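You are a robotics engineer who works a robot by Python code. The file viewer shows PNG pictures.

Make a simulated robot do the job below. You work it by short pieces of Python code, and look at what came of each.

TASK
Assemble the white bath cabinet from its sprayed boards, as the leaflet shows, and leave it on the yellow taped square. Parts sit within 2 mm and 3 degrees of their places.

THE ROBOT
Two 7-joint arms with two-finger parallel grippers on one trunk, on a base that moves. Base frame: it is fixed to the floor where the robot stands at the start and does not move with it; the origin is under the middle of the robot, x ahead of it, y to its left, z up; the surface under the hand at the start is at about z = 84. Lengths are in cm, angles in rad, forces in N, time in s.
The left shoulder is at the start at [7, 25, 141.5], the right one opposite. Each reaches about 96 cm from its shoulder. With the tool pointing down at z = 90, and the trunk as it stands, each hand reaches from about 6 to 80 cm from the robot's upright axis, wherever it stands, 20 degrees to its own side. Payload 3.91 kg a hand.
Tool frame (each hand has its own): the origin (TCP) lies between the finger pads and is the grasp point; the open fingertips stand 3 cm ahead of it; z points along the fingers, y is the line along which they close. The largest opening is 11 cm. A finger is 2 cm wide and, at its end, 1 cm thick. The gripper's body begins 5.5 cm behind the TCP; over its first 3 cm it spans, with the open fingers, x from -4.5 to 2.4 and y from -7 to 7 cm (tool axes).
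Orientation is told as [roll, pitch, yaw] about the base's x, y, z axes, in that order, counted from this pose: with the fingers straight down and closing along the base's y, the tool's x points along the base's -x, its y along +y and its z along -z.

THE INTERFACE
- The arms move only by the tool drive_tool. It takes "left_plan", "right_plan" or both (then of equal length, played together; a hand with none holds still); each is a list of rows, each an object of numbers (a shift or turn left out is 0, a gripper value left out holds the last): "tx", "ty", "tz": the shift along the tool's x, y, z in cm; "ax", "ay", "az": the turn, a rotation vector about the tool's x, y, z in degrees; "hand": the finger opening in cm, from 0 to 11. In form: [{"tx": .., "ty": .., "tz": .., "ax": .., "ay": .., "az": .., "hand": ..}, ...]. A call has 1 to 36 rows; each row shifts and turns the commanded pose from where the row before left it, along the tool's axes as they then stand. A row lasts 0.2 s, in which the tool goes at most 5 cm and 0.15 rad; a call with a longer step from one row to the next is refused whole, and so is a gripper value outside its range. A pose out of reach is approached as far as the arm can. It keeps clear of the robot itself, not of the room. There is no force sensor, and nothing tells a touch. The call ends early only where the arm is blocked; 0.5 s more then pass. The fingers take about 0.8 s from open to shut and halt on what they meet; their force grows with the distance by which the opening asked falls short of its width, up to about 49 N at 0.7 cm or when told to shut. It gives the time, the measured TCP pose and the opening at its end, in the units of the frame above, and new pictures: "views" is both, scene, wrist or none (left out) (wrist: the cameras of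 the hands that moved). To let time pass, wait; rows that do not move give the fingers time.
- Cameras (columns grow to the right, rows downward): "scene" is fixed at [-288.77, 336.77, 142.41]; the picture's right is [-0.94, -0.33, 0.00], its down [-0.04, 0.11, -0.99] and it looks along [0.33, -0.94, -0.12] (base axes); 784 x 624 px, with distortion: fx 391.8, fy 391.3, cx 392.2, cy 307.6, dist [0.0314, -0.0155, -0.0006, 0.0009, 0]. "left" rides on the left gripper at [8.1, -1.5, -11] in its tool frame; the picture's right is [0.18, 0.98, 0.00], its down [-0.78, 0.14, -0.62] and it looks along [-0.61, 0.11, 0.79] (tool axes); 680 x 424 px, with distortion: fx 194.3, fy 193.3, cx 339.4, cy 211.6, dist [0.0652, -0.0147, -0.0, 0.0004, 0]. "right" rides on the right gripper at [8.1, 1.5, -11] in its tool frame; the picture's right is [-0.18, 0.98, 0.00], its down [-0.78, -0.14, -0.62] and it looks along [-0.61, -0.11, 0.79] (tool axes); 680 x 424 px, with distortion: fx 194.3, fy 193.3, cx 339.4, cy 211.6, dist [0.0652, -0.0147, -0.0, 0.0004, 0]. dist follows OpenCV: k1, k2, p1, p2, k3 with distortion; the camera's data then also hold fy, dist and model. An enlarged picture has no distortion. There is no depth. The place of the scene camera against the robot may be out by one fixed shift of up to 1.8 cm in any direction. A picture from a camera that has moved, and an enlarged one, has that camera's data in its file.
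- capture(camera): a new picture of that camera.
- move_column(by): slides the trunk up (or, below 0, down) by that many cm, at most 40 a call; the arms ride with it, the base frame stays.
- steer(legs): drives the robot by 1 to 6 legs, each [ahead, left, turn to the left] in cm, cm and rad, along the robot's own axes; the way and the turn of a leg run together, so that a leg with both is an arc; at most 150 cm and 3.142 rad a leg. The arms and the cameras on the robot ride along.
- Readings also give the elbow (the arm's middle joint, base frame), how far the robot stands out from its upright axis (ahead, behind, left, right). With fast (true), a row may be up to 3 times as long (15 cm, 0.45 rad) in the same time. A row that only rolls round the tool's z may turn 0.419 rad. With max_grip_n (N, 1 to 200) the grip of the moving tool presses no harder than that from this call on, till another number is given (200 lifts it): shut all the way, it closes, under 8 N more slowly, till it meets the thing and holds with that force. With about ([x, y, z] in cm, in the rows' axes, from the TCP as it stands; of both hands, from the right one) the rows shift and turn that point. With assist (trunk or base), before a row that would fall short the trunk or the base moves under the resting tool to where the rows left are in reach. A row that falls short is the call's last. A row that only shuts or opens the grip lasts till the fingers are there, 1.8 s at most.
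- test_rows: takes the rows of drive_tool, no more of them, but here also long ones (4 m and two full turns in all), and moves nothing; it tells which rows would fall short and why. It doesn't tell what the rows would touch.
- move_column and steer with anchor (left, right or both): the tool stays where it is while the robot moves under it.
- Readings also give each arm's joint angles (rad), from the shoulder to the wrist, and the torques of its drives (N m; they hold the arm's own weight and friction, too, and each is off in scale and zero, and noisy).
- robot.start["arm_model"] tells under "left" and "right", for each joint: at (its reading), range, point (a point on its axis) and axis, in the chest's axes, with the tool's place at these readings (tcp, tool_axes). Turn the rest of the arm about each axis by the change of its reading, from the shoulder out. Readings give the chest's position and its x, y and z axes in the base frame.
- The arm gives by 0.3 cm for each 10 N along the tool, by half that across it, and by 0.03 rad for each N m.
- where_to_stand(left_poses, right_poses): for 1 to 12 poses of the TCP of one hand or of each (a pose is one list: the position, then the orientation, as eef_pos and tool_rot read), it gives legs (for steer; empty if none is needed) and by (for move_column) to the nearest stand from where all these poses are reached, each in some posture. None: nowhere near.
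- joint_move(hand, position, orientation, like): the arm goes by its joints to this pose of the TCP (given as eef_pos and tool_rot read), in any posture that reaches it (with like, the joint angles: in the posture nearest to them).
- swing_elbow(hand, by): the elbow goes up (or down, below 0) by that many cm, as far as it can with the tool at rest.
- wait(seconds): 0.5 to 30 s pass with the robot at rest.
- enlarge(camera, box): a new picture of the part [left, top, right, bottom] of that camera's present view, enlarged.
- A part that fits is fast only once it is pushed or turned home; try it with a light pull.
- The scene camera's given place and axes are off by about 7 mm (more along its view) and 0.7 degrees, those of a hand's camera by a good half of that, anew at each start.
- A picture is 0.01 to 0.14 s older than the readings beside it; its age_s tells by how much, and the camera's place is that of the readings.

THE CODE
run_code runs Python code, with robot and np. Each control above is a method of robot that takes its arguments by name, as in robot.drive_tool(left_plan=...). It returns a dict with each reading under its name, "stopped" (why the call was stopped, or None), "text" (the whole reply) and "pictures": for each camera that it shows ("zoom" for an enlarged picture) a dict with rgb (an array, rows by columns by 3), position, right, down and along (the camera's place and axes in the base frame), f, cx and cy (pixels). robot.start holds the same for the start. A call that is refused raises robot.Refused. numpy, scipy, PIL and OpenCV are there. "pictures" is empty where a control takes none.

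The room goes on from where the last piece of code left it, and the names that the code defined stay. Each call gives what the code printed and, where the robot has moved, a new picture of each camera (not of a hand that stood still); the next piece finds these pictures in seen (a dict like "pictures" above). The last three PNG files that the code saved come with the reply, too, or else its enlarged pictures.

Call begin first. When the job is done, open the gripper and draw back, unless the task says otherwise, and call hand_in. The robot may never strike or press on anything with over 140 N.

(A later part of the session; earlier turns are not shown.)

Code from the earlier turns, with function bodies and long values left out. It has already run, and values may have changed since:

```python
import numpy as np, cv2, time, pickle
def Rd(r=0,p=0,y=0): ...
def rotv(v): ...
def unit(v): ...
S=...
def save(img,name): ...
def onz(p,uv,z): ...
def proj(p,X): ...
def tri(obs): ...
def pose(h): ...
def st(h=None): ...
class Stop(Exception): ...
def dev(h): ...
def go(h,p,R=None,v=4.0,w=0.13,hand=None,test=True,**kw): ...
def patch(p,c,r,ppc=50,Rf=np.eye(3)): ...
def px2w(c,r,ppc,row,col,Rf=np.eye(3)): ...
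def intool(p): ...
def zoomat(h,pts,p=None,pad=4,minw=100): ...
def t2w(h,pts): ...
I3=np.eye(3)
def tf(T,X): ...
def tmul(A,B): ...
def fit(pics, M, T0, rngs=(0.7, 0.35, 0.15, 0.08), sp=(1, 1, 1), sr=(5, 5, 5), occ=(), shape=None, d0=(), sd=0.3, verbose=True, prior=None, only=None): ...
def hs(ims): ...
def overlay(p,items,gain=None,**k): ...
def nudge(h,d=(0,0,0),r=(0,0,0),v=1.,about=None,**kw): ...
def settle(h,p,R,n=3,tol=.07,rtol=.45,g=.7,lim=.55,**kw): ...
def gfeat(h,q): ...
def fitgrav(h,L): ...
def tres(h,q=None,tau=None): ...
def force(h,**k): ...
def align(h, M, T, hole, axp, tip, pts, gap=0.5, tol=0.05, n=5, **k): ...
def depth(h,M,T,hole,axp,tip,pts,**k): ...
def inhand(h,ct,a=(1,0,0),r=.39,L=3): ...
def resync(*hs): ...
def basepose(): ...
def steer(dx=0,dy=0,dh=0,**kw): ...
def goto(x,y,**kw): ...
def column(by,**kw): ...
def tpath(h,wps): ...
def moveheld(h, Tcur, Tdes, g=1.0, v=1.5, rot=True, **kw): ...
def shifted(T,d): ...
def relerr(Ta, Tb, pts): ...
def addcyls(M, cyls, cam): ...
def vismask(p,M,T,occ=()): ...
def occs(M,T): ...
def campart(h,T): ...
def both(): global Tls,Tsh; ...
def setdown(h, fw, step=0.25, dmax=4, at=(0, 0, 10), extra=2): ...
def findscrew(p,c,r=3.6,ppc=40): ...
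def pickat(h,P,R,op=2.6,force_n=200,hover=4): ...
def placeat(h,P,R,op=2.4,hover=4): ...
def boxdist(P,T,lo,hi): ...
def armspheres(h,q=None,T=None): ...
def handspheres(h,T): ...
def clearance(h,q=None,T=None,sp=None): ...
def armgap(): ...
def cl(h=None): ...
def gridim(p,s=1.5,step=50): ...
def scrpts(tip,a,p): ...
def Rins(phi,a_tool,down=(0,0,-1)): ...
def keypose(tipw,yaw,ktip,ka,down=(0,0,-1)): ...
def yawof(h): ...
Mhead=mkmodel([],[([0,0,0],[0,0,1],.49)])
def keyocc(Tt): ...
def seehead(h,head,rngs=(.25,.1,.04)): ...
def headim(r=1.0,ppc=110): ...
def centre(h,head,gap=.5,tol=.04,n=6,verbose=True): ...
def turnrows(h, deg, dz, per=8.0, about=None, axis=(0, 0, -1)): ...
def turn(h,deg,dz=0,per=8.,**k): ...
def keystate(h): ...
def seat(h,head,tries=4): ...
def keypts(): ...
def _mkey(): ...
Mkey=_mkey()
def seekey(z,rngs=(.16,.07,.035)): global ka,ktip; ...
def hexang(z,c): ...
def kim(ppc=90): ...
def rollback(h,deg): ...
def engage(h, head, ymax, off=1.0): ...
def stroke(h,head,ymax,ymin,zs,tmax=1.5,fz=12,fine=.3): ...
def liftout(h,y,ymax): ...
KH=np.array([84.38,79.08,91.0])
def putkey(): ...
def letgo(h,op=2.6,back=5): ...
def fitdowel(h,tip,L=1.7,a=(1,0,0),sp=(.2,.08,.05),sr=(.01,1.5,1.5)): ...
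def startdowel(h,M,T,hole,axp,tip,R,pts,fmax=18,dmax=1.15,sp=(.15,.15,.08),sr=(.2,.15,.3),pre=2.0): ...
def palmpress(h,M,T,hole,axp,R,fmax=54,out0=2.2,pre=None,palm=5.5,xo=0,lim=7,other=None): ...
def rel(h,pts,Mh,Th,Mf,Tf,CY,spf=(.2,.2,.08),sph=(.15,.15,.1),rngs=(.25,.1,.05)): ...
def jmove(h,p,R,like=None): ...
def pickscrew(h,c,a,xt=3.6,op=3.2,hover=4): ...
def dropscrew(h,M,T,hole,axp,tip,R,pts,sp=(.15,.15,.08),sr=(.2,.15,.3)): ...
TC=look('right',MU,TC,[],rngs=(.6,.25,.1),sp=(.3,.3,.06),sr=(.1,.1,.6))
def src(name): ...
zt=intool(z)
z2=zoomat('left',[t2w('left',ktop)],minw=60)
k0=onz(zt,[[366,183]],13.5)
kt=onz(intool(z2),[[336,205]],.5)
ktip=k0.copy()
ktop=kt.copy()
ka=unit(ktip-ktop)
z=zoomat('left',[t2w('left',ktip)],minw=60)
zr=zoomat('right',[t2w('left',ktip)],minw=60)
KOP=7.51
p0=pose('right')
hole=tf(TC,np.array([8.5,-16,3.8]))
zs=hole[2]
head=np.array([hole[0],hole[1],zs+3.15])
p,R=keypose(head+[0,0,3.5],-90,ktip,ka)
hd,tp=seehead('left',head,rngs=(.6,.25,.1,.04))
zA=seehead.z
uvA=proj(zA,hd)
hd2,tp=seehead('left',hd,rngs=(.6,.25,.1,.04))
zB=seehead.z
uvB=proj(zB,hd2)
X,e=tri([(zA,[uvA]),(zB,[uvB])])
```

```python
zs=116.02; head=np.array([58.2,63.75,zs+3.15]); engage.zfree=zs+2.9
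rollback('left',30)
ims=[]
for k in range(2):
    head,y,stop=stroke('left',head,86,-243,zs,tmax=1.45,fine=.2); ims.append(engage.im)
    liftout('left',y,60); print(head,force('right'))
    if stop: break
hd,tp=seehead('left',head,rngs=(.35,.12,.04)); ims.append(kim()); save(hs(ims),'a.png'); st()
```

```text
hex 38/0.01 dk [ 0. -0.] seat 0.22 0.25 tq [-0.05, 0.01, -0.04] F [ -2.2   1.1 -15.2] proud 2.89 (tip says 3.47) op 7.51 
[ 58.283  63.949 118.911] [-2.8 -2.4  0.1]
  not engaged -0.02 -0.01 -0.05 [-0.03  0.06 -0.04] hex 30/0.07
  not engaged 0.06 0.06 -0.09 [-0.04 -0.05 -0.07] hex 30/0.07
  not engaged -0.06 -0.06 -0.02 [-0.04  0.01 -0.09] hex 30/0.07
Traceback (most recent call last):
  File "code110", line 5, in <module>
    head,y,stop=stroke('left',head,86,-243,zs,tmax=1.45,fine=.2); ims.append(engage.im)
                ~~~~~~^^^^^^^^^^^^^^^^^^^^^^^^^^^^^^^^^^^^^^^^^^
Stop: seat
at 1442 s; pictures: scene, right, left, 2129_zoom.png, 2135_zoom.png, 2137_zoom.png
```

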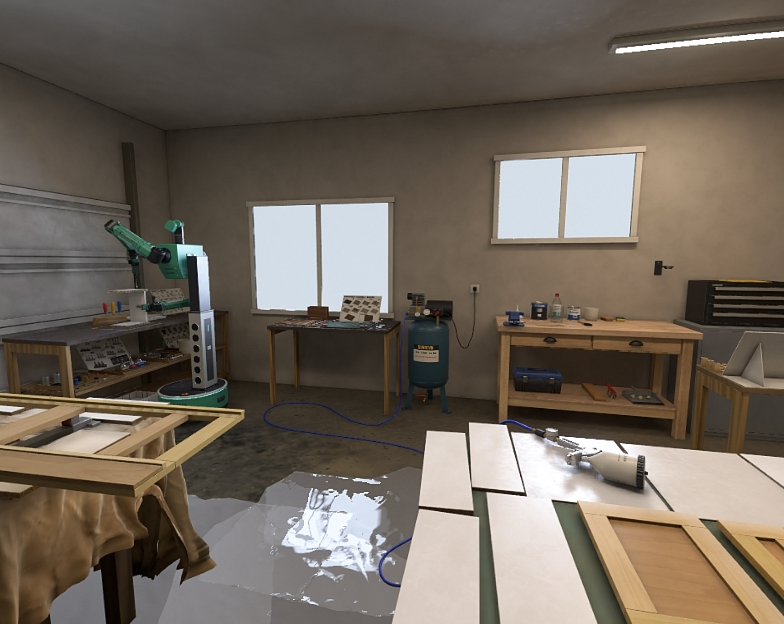

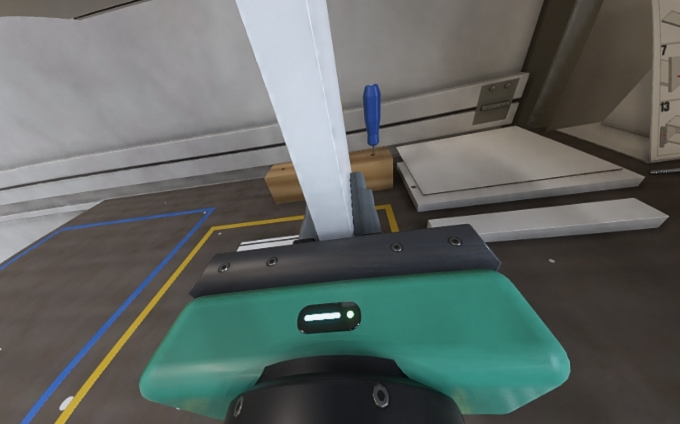

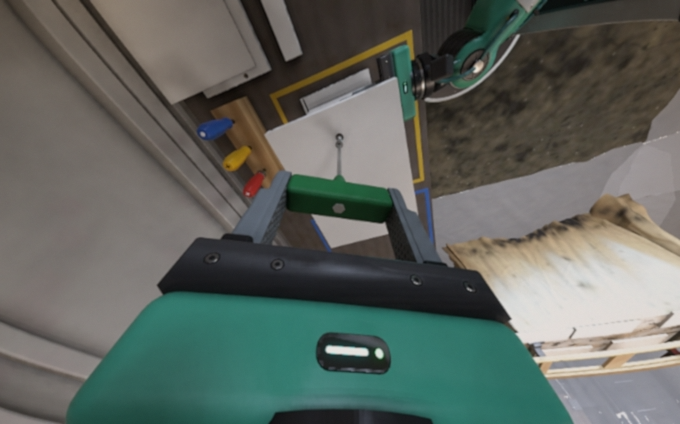

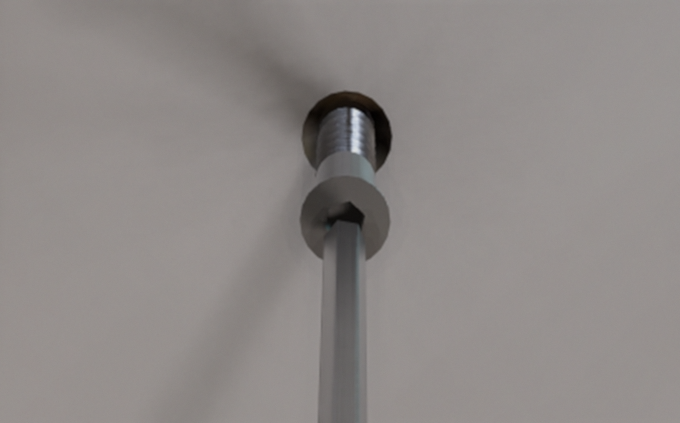

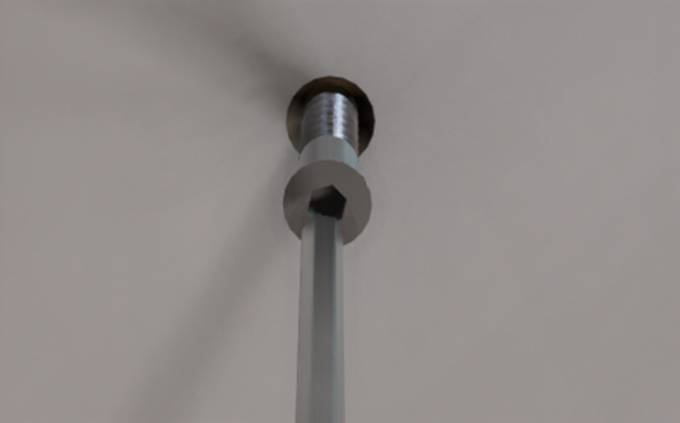

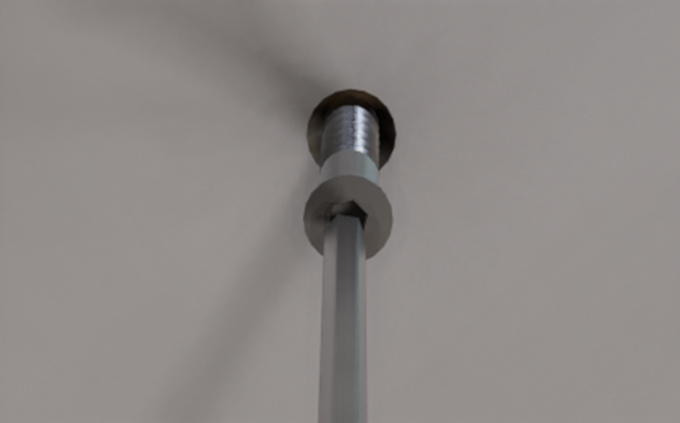

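```python
print(yawof('left'),t2w('left',ktip),head,dev('left'))
nudge('left',[0,0,1.2])
hd,tp=seehead('left',head,rngs=(.35,.12,.04)); z=seehead.z; print(hd,tp,fit.last['inl'],hexang(z,hd)); print(seekey(z),ktip)
pa=patch(z,hd,.8,300); 
save(hs([ims[0],engage.im,kim()]),'a.png'); save(pa,'b.png'); save(z['rgb'],'c.png')
```

```text
60.36229369620236 [ 58.073  63.798 119.44 ] [ 58.283  63.949 118.911] (array([-0.023, -0.049,  0.01 ]), array([-0.072, -0.014,  0.028]))
[ 58.321  63.985 118.911] [ 58.157  63.679 120.564] 0.9090909090909091 (np.float64(7.51115071877486), np.float64(0.003898880514173686))
[0.008 0.003 0.   ] [ 0.002  0.05  13.5  ]
at 1446 s; pictures: scene, right, left, a.png, b.png, c.png
```

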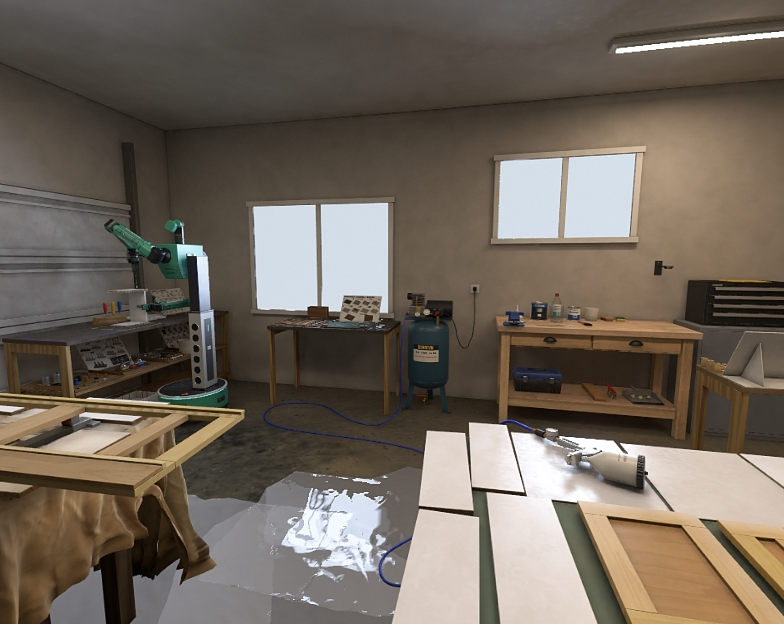

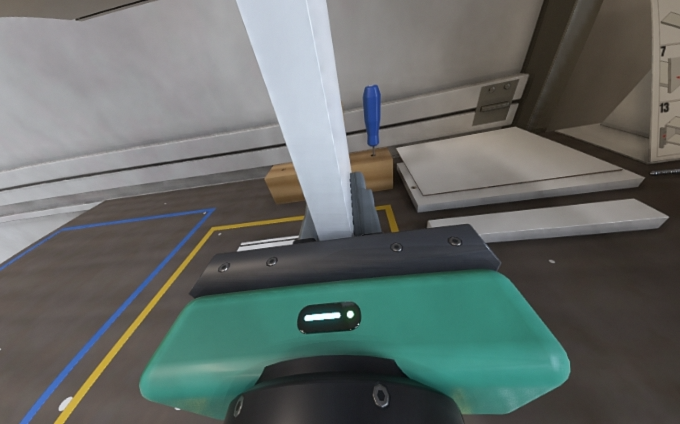

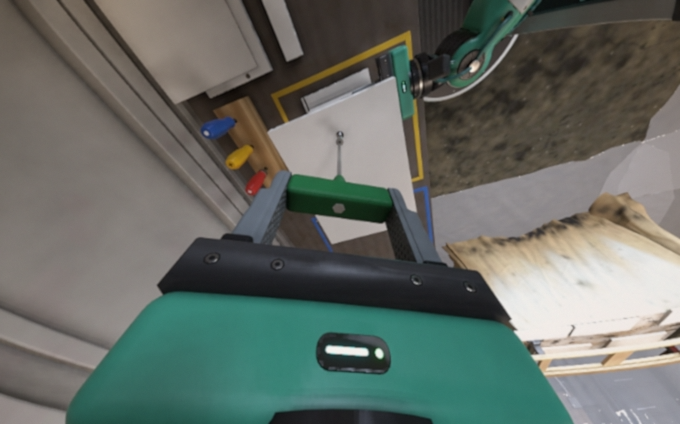

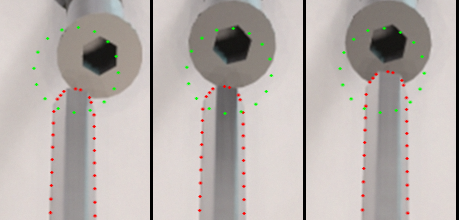

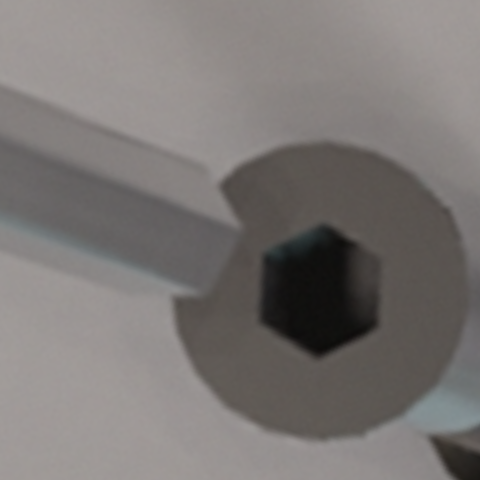

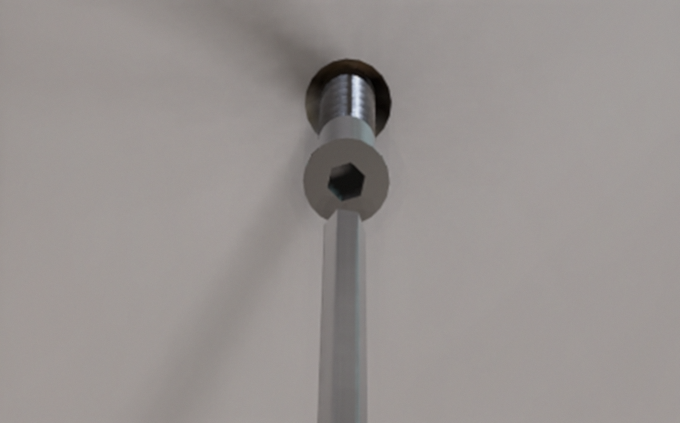

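```python
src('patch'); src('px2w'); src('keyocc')
code='''
def keymask(z,c,r,ppc):
    n=int(2*r*ppc); a=np.arange(12)*np.pi/6; Tk=tmul(z['T'],(ktip,rotv(np.cross([0,0,1.],ka))))
    P=np.vstack([np.c_[.25*np.cos(a),.25*np.sin(a),0*a+zz] for zz in(0,-8)]); uv=proj(z,tf(Tk,P))
    m=np.zeros(z['rgb'].shape,np.uint8); cv2.fillConvexPoly(m,cv2.convexHull(uv.astype(np.int32)),(255,255,255))
    zz=dict(z); zz['rgb']=255-m
    return patch(zz,c,r,ppc)[...,0]>250
def findhead(z,c,r=1.5,ppc=60,rng=.75):
    g=patch(z,c,r,ppc).astype(np.float32).mean(2); ok=keymask(z,c,r,ppc).astype(np.float32)
    k=int(.62*ppc); Y,X=np.mgrid[-k:k+1,-k:k+1]; rr=np.hypot(X,Y)/ppc
    def mean(im,K):
        K=K.astype(np.float32); w=cv2.filter2D(ok,-1,K,borderType=cv2.BORDER_CONSTANT)
        return cv2.filter2D(im*ok,-1,K,borderType=cv2.BORDER_CONSTANT)/np.maximum(w,1e-3),w/K.sum()
    lg=np.log(g+8); ann=(rr>.26)&(rr<.45)
    m1,w1=mean(lg,ann); m2,_=mean(lg*lg,ann); sd=np.sqrt(np.maximum(m2-m1*m1,0)); m0,w0=mean(lg,rr<.2)
    sc=(m1-m0)/(sd+.04)*(w0>.2)*(w1>.4)
    n=g.shape[0]; Y,X=np.mgrid[:n,:n]; sc=sc*(np.hypot(X-n/2,Y-n/2)<rng*ppc)
    i,j=np.unravel_index(np.argmax(sc),sc.shape); findhead.sc=float(sc[i,j])
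    return px2w(c,r,ppc,i,j,I3)
def seehead(h,head,rngs=None):
    z=zoomat(h,[head],minw=60); Tt=z['T']; seehead.z=z
    c=findhead(z,np.array(head,float)); seehead.c=c
    T=fit([z],Mhead,(c,I3),rngs=(.07,.04),sp=(.1,.1,.002),sr=(.01,.01,.01),occ=keyocc(Tt),verbose=False); seehead.T=T
    if findhead.sc<2 or np.linalg.norm(T[0]-c)>.1: print('  head doubtful',findhead.sc,(T[0]-c).round(2))
    return T[0],tf(Tt,ktip)
'''
open('lib36.py','w').write(code); exec(code)
hd,tp=seehead('left',head); print(hd,seehead.c,findhead.sc,tp,fit.last['inl'],hexang(seehead.z,hd))
for zz in (zA,zB): print(findhead(zz,np.array([58.2,63.75,119.1])),findhead.sc)
save(kim(),'a.png')
```

```text
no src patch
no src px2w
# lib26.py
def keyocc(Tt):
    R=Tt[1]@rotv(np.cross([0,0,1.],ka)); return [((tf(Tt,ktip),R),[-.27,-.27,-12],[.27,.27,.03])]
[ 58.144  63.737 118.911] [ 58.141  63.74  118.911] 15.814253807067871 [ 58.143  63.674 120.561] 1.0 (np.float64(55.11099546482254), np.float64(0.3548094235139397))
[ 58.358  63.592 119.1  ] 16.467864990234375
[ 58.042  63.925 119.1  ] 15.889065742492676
at 1449 s; pictures: a.png
```

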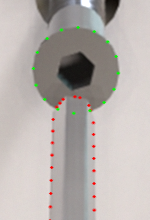

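```python
zs=115.85; head=np.array([58.14,63.74,118.94]); engage.zfree=zs+2.75
ims=[]
for k in range(2):
    head,y,stop=stroke('left',head,86,-243,zs,tmax=1.45,fine=.2); ims.append(engage.im)
    liftout('left',y,60); print(head,force('right'))
    if stop: break
hd,tp=seehead('left',head); ims.append(kim()); save(hs(ims),'a.png'); save(seehead.z['rgb'],'b.png')
```

```text
not engaged 0.29 0.21 -0.11 [ 0.05 -0.12  0.02] hex 56/0.36
hex 56/0.36 dk [0. 0.] seat 0.34 0.34 tq [-0.19, -0.21, -0.22, -0.24] F [  1.4   0.1 -13.7] proud 2.82 (tip says 3.01) op 7.51 
[ 58.151  63.622 118.666] [4.7 0.7 1.4]
  head doubtful 1.9117991924285889 [-0.03  0.02  0.  ]
  not engaged 0.3 0.23 -0.24 [-0.04 -0.01  0.04] hex 33/0.39
  not engaged 0.34 0.22 -0.21 [-0.04 -0.02  0.04] hex 33/0.39
  head doubtful 1.741011381149292 [-0.01  0.01  0.  ]
  head doubtful 1.518684983253479 [0.03 0.   0.  ]
Traceback (most recent call last):
  File "code113", line 4, in <module>
    head,y,stop=stroke('left',head,86,-243,zs,tmax=1.45,fine=.2); ims.append(engage.im)
                ~~~~~~^^^^^^^^^^^^^^^^^^^^^^^^^^^^^^^^^^^^^^^^^^
Stop: head?
at 1496 s; pictures: scene, right, left, 2213_zoom.png, 2215_zoom.png, 2217_zoom.png
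```

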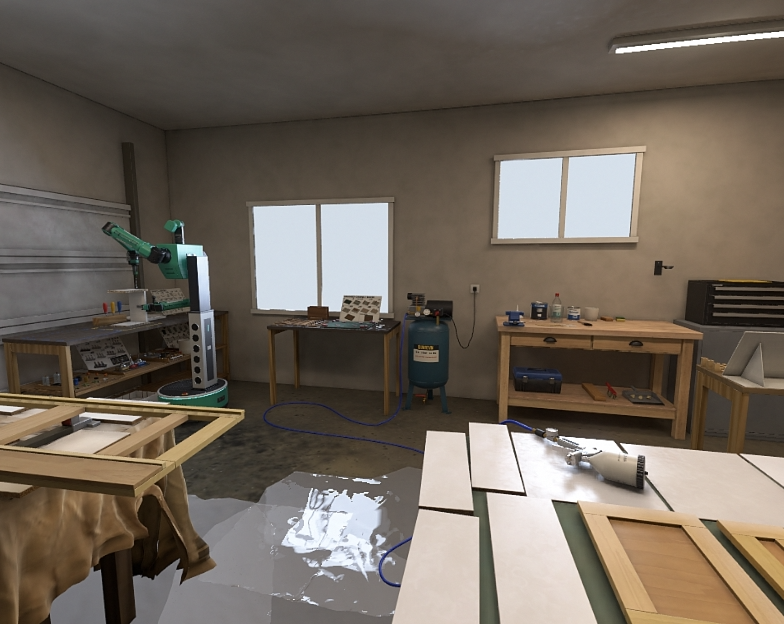

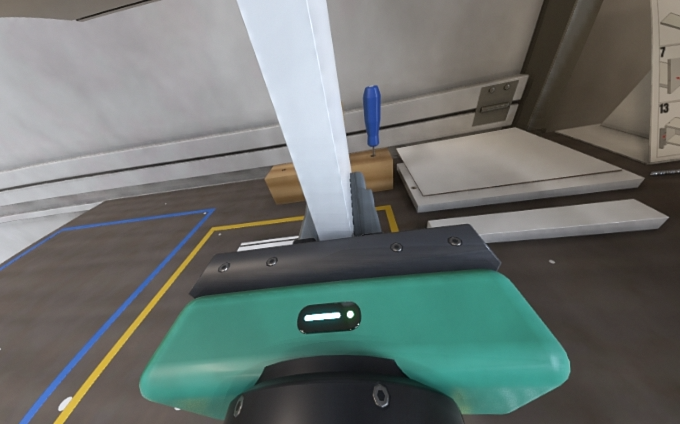

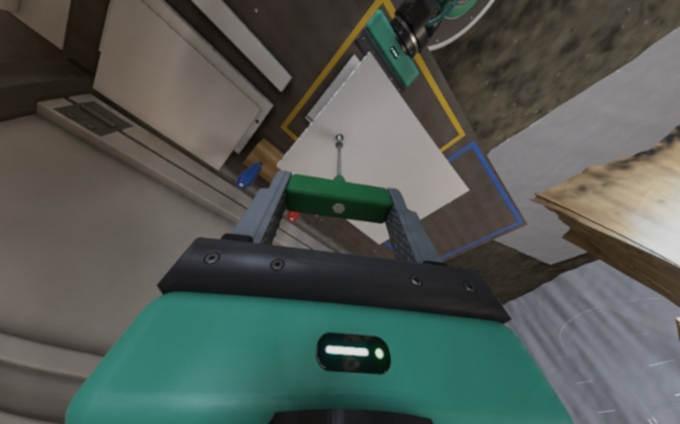

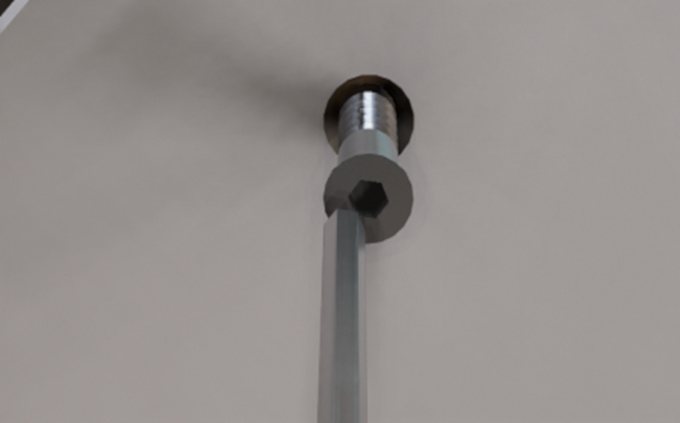

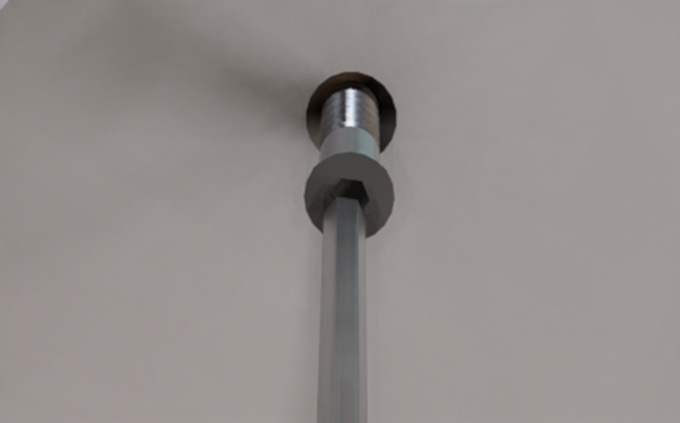

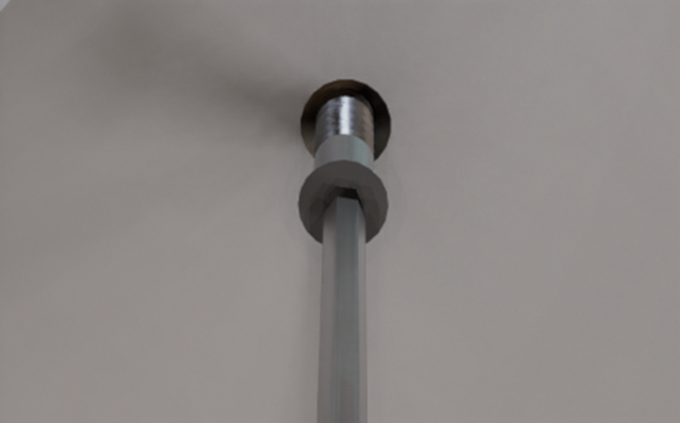

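```python
code='''
def findhead(z,c,r=1.5,ppc=60,rng=.75):
    g=patch(z,c,r,ppc).astype(np.float32).mean(2); ok=keymask(z,c,r,ppc).astype(np.float32)
    k=int(.62*ppc); Y,X=np.mgrid[-k:k+1,-k:k+1]; rr=np.hypot(X,Y)/ppc
    def mean(im,K):
        K=K.astype(np.float32); w=cv2.filter2D(ok,-1,K,borderType=cv2.BORDER_CONSTANT)
        return cv2.filter2D(im*ok,-1,K,borderType=cv2.BORDER_CONSTANT)/np.maximum(w,1e-3),w/K.sum()
    lg=np.log(g+8); ann=(rr>.26)&(rr<.45)
    m1,w1=mean(lg,ann); m2,_=mean(lg*lg,ann); sd=np.sqrt(np.maximum(m2-m1*m1,0)); m0,w0=mean(lg,rr<.2)
    b=cv2.GaussianBlur(lg,(0,0),1); gm=np.minimum(np.hypot(*np.gradient(b))/.04,1); rim,_=mean(gm,abs(rr-.49)<.025)
    sc=(np.clip(m1-m0,-.2,.6)*np.minimum(w0/.4,1)+rim*.6)/(sd+.05)*(w1>.4)
    n=g.shape[0]; Y,X=np.mgrid[:n,:n]; sc=sc*(np.hypot(X-n/2,Y-n/2)<rng*ppc)
    i,j=np.unravel_index(np.argmax(sc),sc.shape); findhead.sc=float(sc[i,j])
    return px2w(c,r,ppc,i,j,I3)
def engage(h,head,ymax,off=1.0):
    settle(h,*keypose(head+[0,0,1.6],yawof(h),ktip,ka),n=1,rtol=.6,lim=.9)
    hd,tp=seehead(h,head); dk=seekey(seehead.z); a,q=hexang(seehead.z,hd); engage.im=kim()
    if q<.12: print('hex weak',q)
    head=np.array([hd[0],hd[1],head[2]]); y=ymax-((ymax-(a-90))%60)
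    turn(h,((yawof(h)-y+180)%360)-180); e=dev(h)[1][2]
    if abs(e)>1.5: print('yaw dev',e)
    for t in range(3):
        head,e=centre(h,head,gap=.55,tol=.06,n=5,verbose=False); F0=force(h,at=ktip)[2]
        nudge(h,[0,0,-.8])
        for i in range(8):
            if force(h,at=ktip)[2]-F0<-7: break
            nudge(h,[0,0,-.2])
        d=head[2]-t2w(h,ktip)[2]; turn(h,16,.03); tq=tres(h)[6]; d2=head[2]-t2w(h,ktip)[2]
        if (d+d2)/2>engage.dmin and(tq<-.14 or head[2]>engage.zfree): return head,y-16,'hex %.0f/%.2f dk %s seat %.2f %.2f'%(a,q,dk[:2].round(2),d,d2)
        print('  not engaged',round(d,2),round(d2,2),round(tq,2),e.round(2),'hex %.0f/%.2f'%(a,q))
        if tq<-.14: turn(h,-2); nudge(h,[0,0,1.2]); y-=14
        else: nudge(h,[0,0,1.2]); turn(h,-16)
    raise Stop('seat')
engage.dmin=.15
'''
open('lib37.py','w').write(code); exec(code); engage.zfree=zs+2.95
hd,tp=seehead('left',head); print(hd,tp,findhead.sc,fit.last['inl']); ims=[kim()]
nudge('left',[0,0,1]); rollback('left',60-yawof('left'))
head[2]-=.02
for k in range(3):
    head,y,stop=stroke('left',head,86,-243,zs,tmax=1.45,fine=.2); ims.append(engage.im)
    liftout('left',y,60); print(head,force('right'))
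    if stop: break
hd,tp=seehead('left',head); ims.append(kim()); save(hs(ims),'a.png')
```

```text
[ 58.005  63.714 118.667] [ 57.986  63.67  119.095] 5.089583873748779 1.0
hex 7/0.28 dk [-0.03  0.01] seat 0.32 0.33 tq [-0.32, -0.35, -0.28] F [  0.7   2.1 -10.5] proud 2.56 (tip says 2.52) op 7.51 
[ 58.124  63.761 118.413] [-1.1 -1.6  0.3]
hex 33/0.40 dk [-0.02 -0.01] seat 0.20 0.28 tq [-0.34, -0.45, -0.4] F [  1.6   2.4 -13.4] proud 2.31 (tip says 2.43) op 7.51 
[ 58.048  63.781 118.158] [ 0.5 -0.  -0.9]
hex 33/0.27 dk [0.02 0.01] seat 0.29 0.26 tq [-0.4, -0.38, -0.49] F [  1.    2.1 -10.8] proud 2.05 (tip says 2.23) op 7.51 
[ 58.056  63.775 117.904] [-0.6 -0.6 -0.3]
at 1561 s; pictures: scene, left, a.png
```

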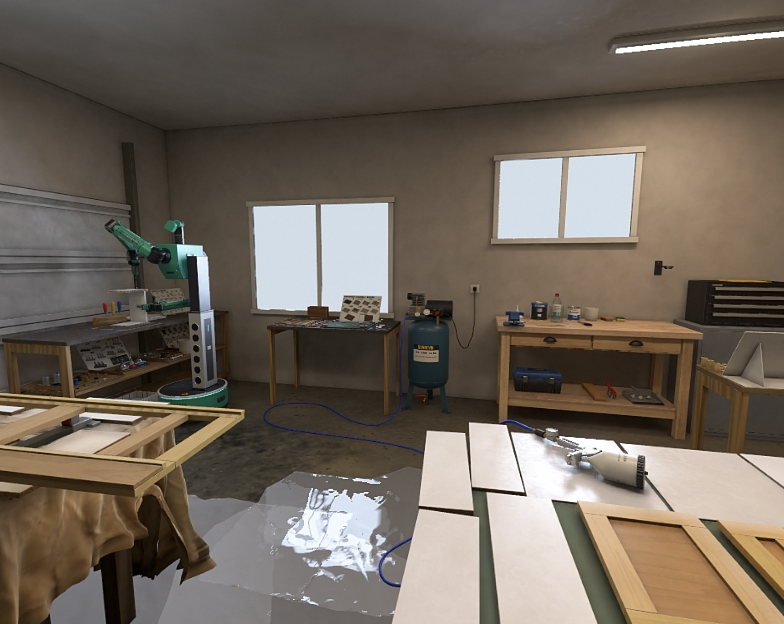

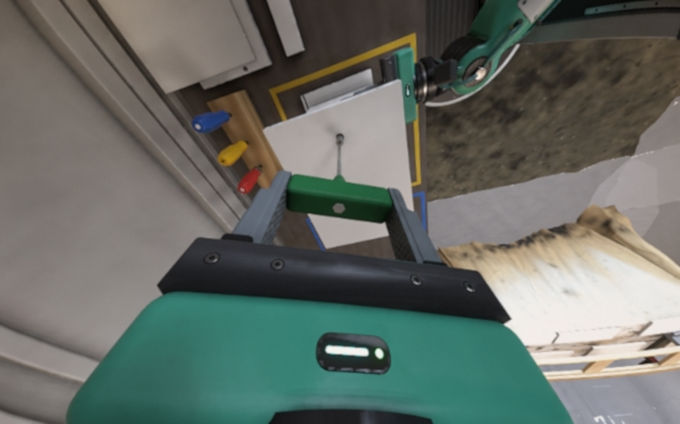

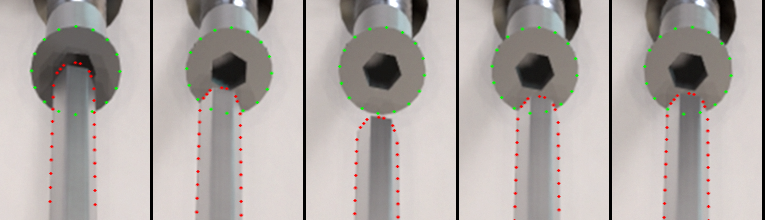

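```python
ims=[]
for k in range(5):
    head,y,stop=stroke('left',head,86,-243,zs,tmax=1.45,fine=.2); ims.append(engage.im)
    liftout('left',y,60); print(head,force('right'))
    if stop: break
hd,tp=seehead('left',head); ims.append(kim()); save(hs(ims),'a.png'); save(seehead.z['rgb'],'b.png')
```

```text
not engaged 0.1 0.11 -0.48 [-0.02  0.05 -0.02] hex 34/0.40
hex 34/0.40 dk [ 0.03 -0.01] seat 0.24 0.21 tq [-0.53, -0.58, -0.5] F [ -0.4   1.5 -10. ] proud 1.81 (tip says 1.96) op 7.51 
[ 58.102  63.725 117.66 ] [-0.2 -0.6 -1. ]
hex 34/0.46 dk [-0.03  0.01] seat 0.11 0.26 tq [-0.55, -0.64, -0.59] F [  2.    1.5 -11. ] proud 1.55 (tip says 1.78) op 7.51 
[ 58.048  63.764 117.404] [-2.2 -2.4 -0.9]
hex 34/0.32 dk [-0.02 -0.01] seat 0.27 0.30 tq [-0.74, -0.7, -0.59] F [  2.7   2.8 -12.2] proud 1.30 (tip says 1.42) op 7.51 
[ 58.075  63.782 117.149] [-3.4 -1.6 -1.6]
hex 35/0.26 dk [-0.01 -0.  ] seat 0.20 0.21 tq [-0.8, -0.77, -0.75] F [  0.8   1.6 -10.7] proud 1.04 (tip says 1.36) op 7.51 
[ 58.056  63.745 116.893] [ 0.5 -1.6 -2.1]
hex 32/0.14 dk [0.01 0.01] seat 0.19 0.27 tq [-0.74, -0.81, -0.94] F [  1.4   1.  -12.5] proud 0.79 (tip says 1.15) op 7.51 
[ 58.076  63.73  116.639] [ 0.8 -0.4 -2.6]
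at 1664 s; pictures: scene, right, left, a.png, b.png
```

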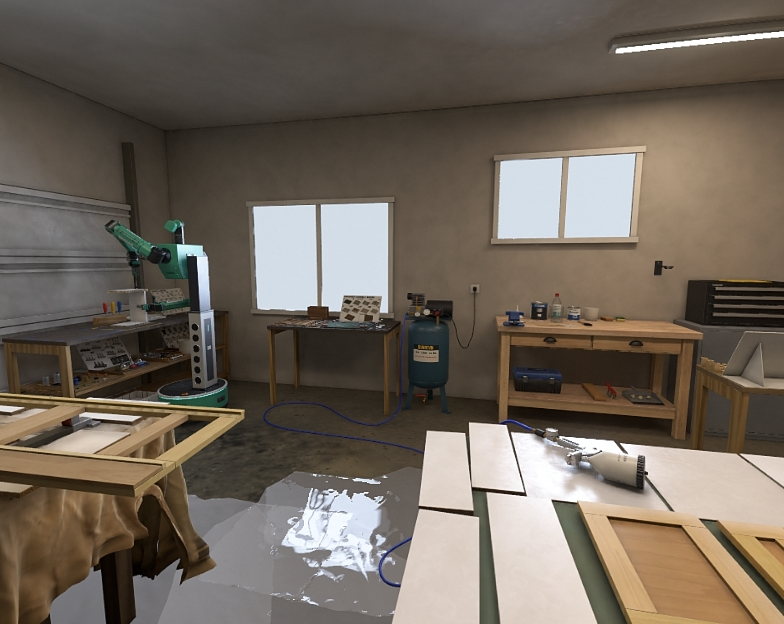

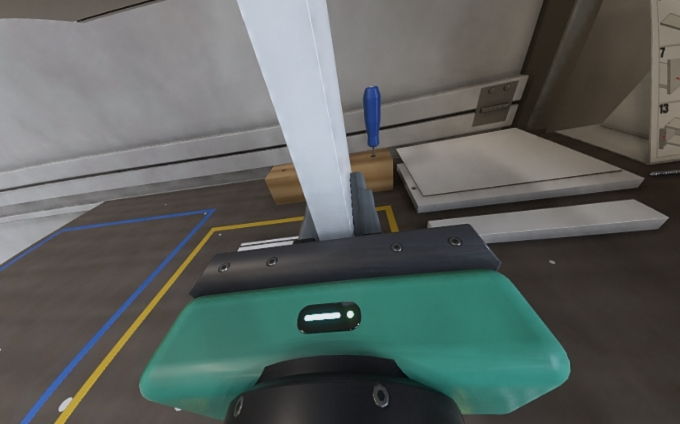

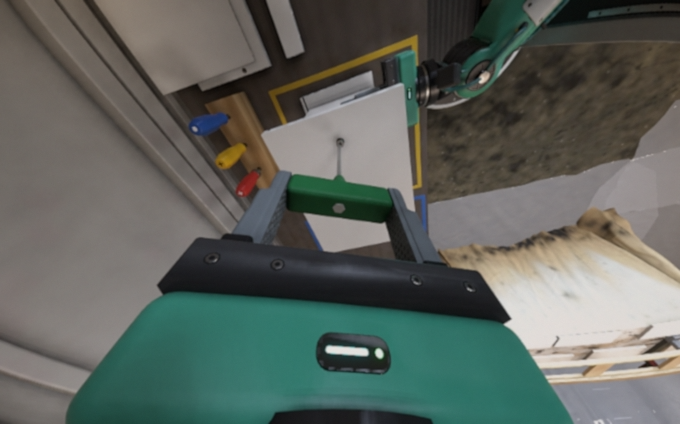

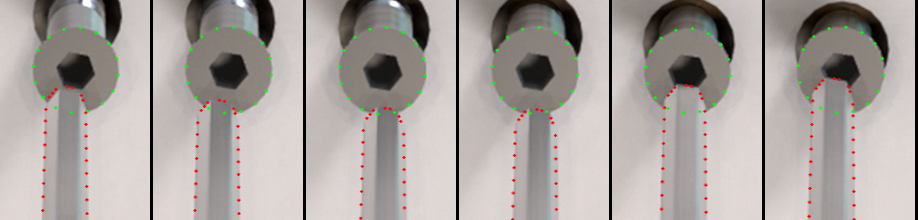

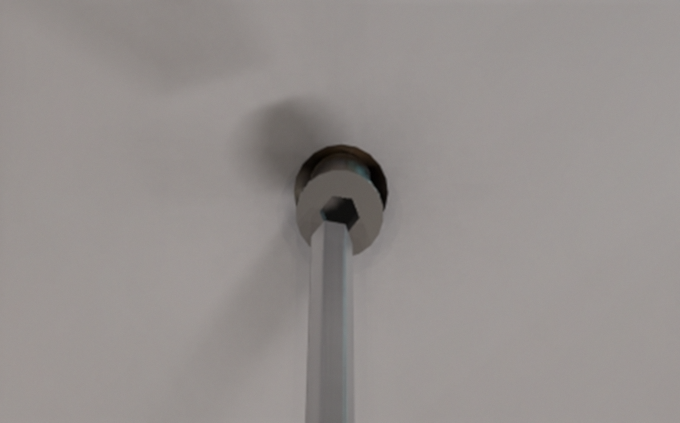

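```python
ims=[]; head[2]+=.1
for k in range(5):
    head,y,stop=stroke('left',head,86,-243,zs,tmax=1.45,fine=.3); ims.append(engage.im)
    if stop: break
    liftout('left',y,60); print(head,force('right'))
print(keystate('left'),y)
hd,tp=seehead('left',head); ims.append(kim()); save(hs(ims),'a.png'); save(seehead.z['rgb'],'b.png')
```

```text
hex 35/0.31 dk [-0.01  0.  ] seat 0.27 0.28 tq [-0.94, -0.94, -1.02] F [ 2.6  2.1 -9.7] proud 0.63 (tip says 0.76) op 7.51 
[ 58.166  63.807 116.482] [-5.7 -3.3 -2.6]
hex 35/0.27 dk [ 0. -0.] seat 0.36 0.21 tq [-1.05, -1.04, -1.02] F [  1.7   1.7 -12.8] proud 0.38 (tip says 0.53) op 7.51 
[ 58.136  63.719 116.227] [-5.1 -2.1 -4.4]
hex 34/0.20 dk [-0.01 -0.  ] seat 0.32 0.32 tq [-1.05, -0.99, -1.17, -1.16, -1.12, -1.14, -1.2, -1.12, -1.13, -1.13, -1.19] F [  1.2   1.9 -14. ] proud 0.12 (tip says 0.17) op 7.51 
[ 58.105  63.767 115.971] [-2.5 -2.1 -3.1]
hex 35/0.26 dk [-0.01 -0.01] seat 0.24 0.28 tq [-1.16, -1.22, -1.16, -1.18, -1.5] F [  0.6   1.3 -11.6] proud 0.02 (tip says 0.15) op 7.51 tight
(array([  0.6,   1.3, -11.6]), np.float64(-1.5), array([ 58.07,  63.73, 115.62])) -50.69860158344977
at 1742 s; pictures: scene, right, left, a.png, b.png
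```

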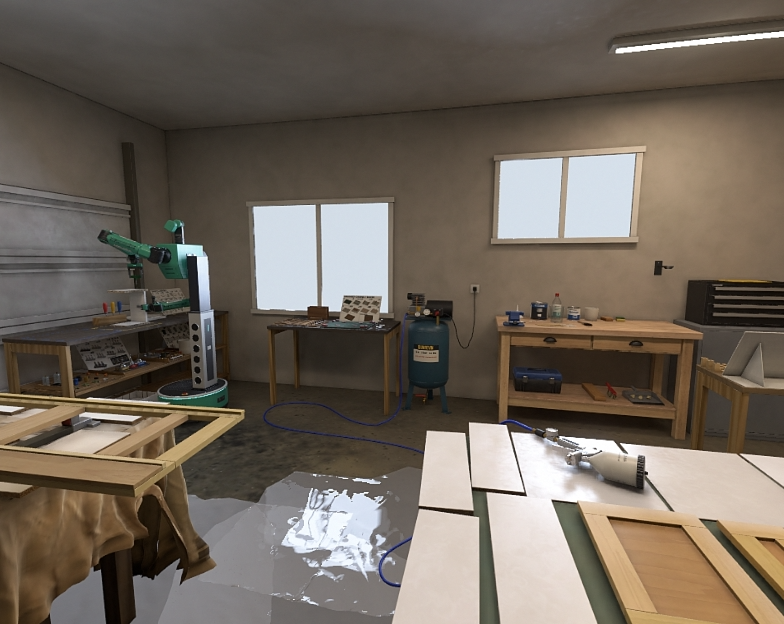

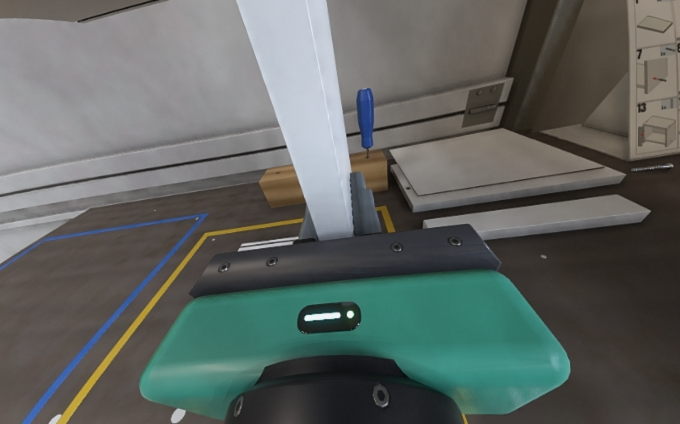

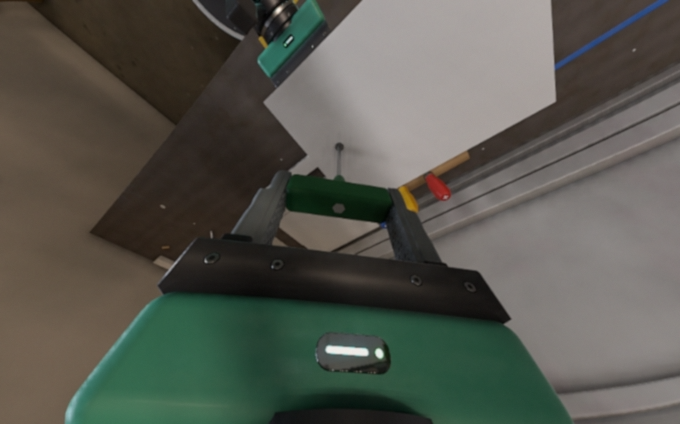

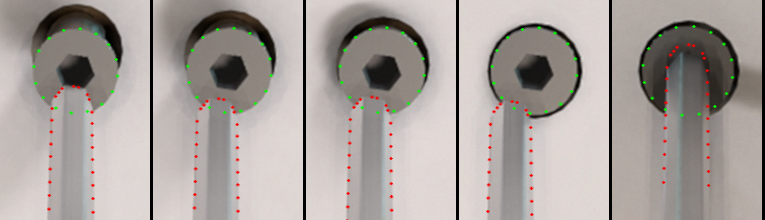

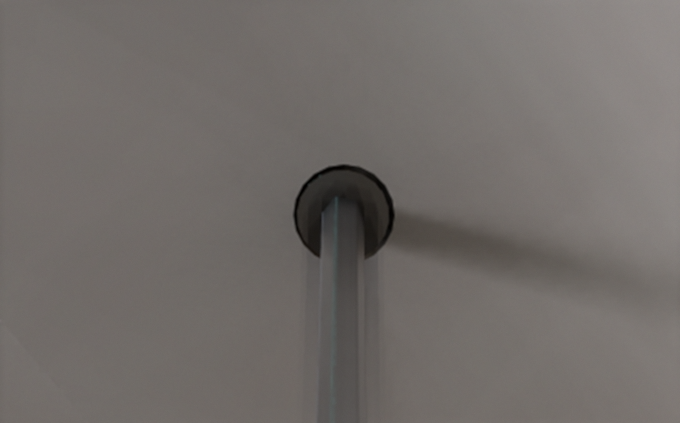

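```python
for i in range(5):
    turn('left',2); y-=2; F,tq,tp=keystate('left'); print(F,tq,S['left_opening'],dev('right')[1].round(1))
    if tq<-1.78 or S['left_opening']>KOP+.12: break
for i in range(6):
    turn('left',-2); y+=2; F,tq,tp=keystate('left'); print('back',tq)
    if tq>-.3: break
nudge('left',[0,0,2.5],v=.7); print(force('left'),force('right'),dev('right'))
z=zoomat('left',[head],minw=60); save(z['rgb'],'a.png')
```

```text
[  0.3   2.1 -11.4] -1.56 7.51 [-0.  -0.2 -2.5]
[  0.2   1.7 -11.6] -1.65 7.51 [ 0.  -0.2 -2.6]
[  0.5   1.7 -10.7] -1.83 7.51 [ 0.  -0.2 -2.8]
back -1.04
back -0.55
back -0.0
[ 1.9  0.  -0.8] [-4.  -0.2 -1.5] (array([ 0.013, -0.062,  0.   ]), array([ 0.001, -0.173, -0.286]))
at 1746 s; pictures: scene, left, a.png
```

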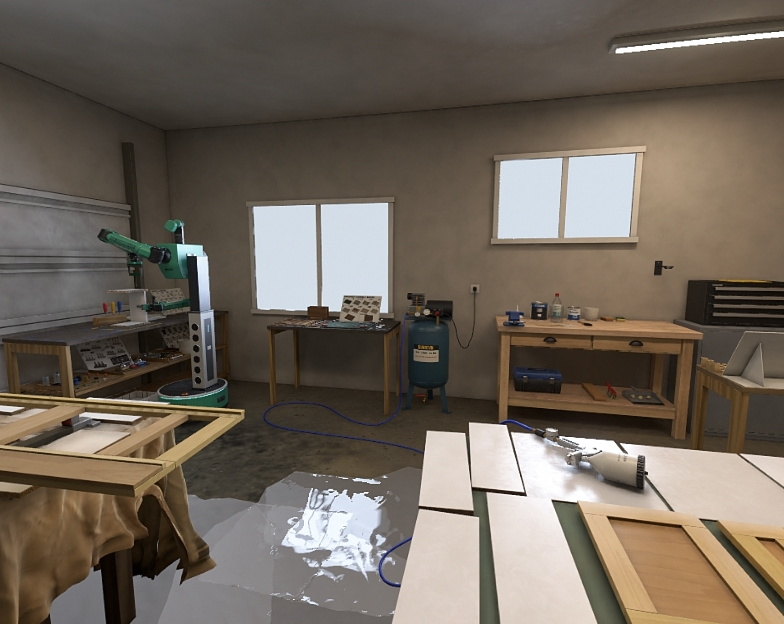

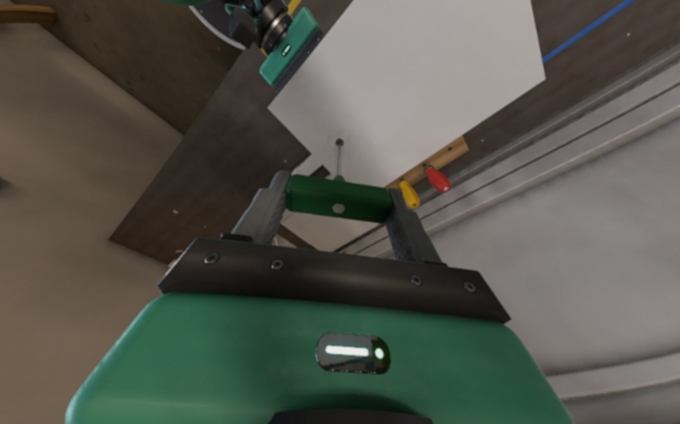

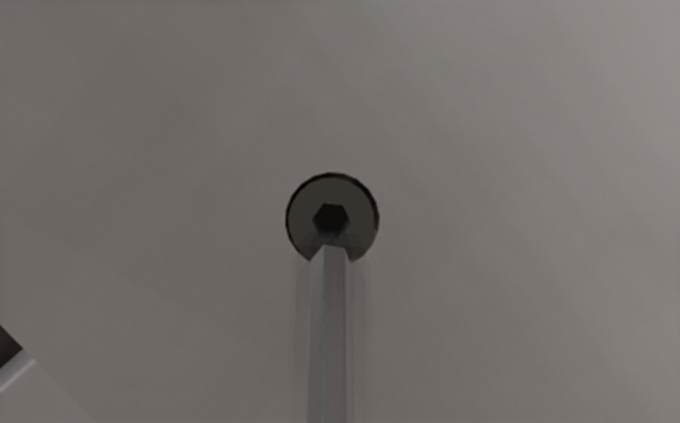

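```python
nudge('left',[0,0,4],v=3); resync('left')
go('left',[66,88,137],Rd(0,0,-90),v=4); column(-15,anchor='right'); cl(); st()
go('left',[80,86,118],Rd(0,0,-90),v=3); cl('left')
p,R=keypose(KH+[0,0,2.5],-90,ktip,ka); go('left',p+[0,1.5,8],R,v=3); cl('left'); print(settle('left',p,R,v=2)); cl('left'); st()
z=zoomat('left',[KH],minw=60); save(overlay(z,[np.array([KH,t2w('left',ktip)])]),'a.png')
```

```text
chest z 131.38 None
 clear left {'bench': 43.9, 'wall': 26.4, 'tools': 25.5, 'cab': 11.9} arms 31.5
 clear right {'bench': 10.8, 'wall': 50.1, 'tools': 31.1, 'cab': 1.2} arms 31.5
left pos [ 65.97  87.79 122.02] rpy [ -0.1   0.2 -90. ] open 7.51 q [ 2.04  0.79 -1.97  1.7   1.88 -1.48 -0.73] elb [ 39. 114. 144.]
right pos [ 54.61  63.76 100.08] rpy [164.8  89.4 -14.2] open 1.59 q [-0.22 -0.11 -0.68  1.94 -1.45 -0.62 -2.  ] elb [ 6. 42. 92.]
chest [  6.2  61.7 131.4] head 0.0 t 1755.7 stopped None
 clear left {'bench': 39.9, 'wall': 12.3, 'tools': 19.9, 'cab': 9.9} arms 33.2
 clear left {'bench': 36.7, 'wall': 8.0, 'tools': 16.7, 'cab': 10.9} arms 32.1
(array([-0.066,  0.046,  0.01 ]), array([ 0.387,  0.142, -0.16 ]))
 clear left {'bench': 28.8, 'wall': 8.0, 'tools': 8.9, 'cab': 9.1} arms 30.5
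left pos [ 84.43  79.02 106.99] rpy [  0.1  -0.2 -89.8] open 7.51 q [ 1.66  0.28 -1.97  0.86  1.89 -1.34 -1.04] elb [ 52.  96. 134.]
right pos [ 54.63  63.81 100.07] rpy [165.   89.6 -14.2] open 1.59 q [-0.22 -0.12 -0.68  1.94 -1.45 -0.63 -2.01] elb [ 6. 42. 93.]
chest [  6.2  61.7 131.4] head 0.0 t 1760.3 stopped None
at 1760 s; pictures: scene, right, left, a.png
```

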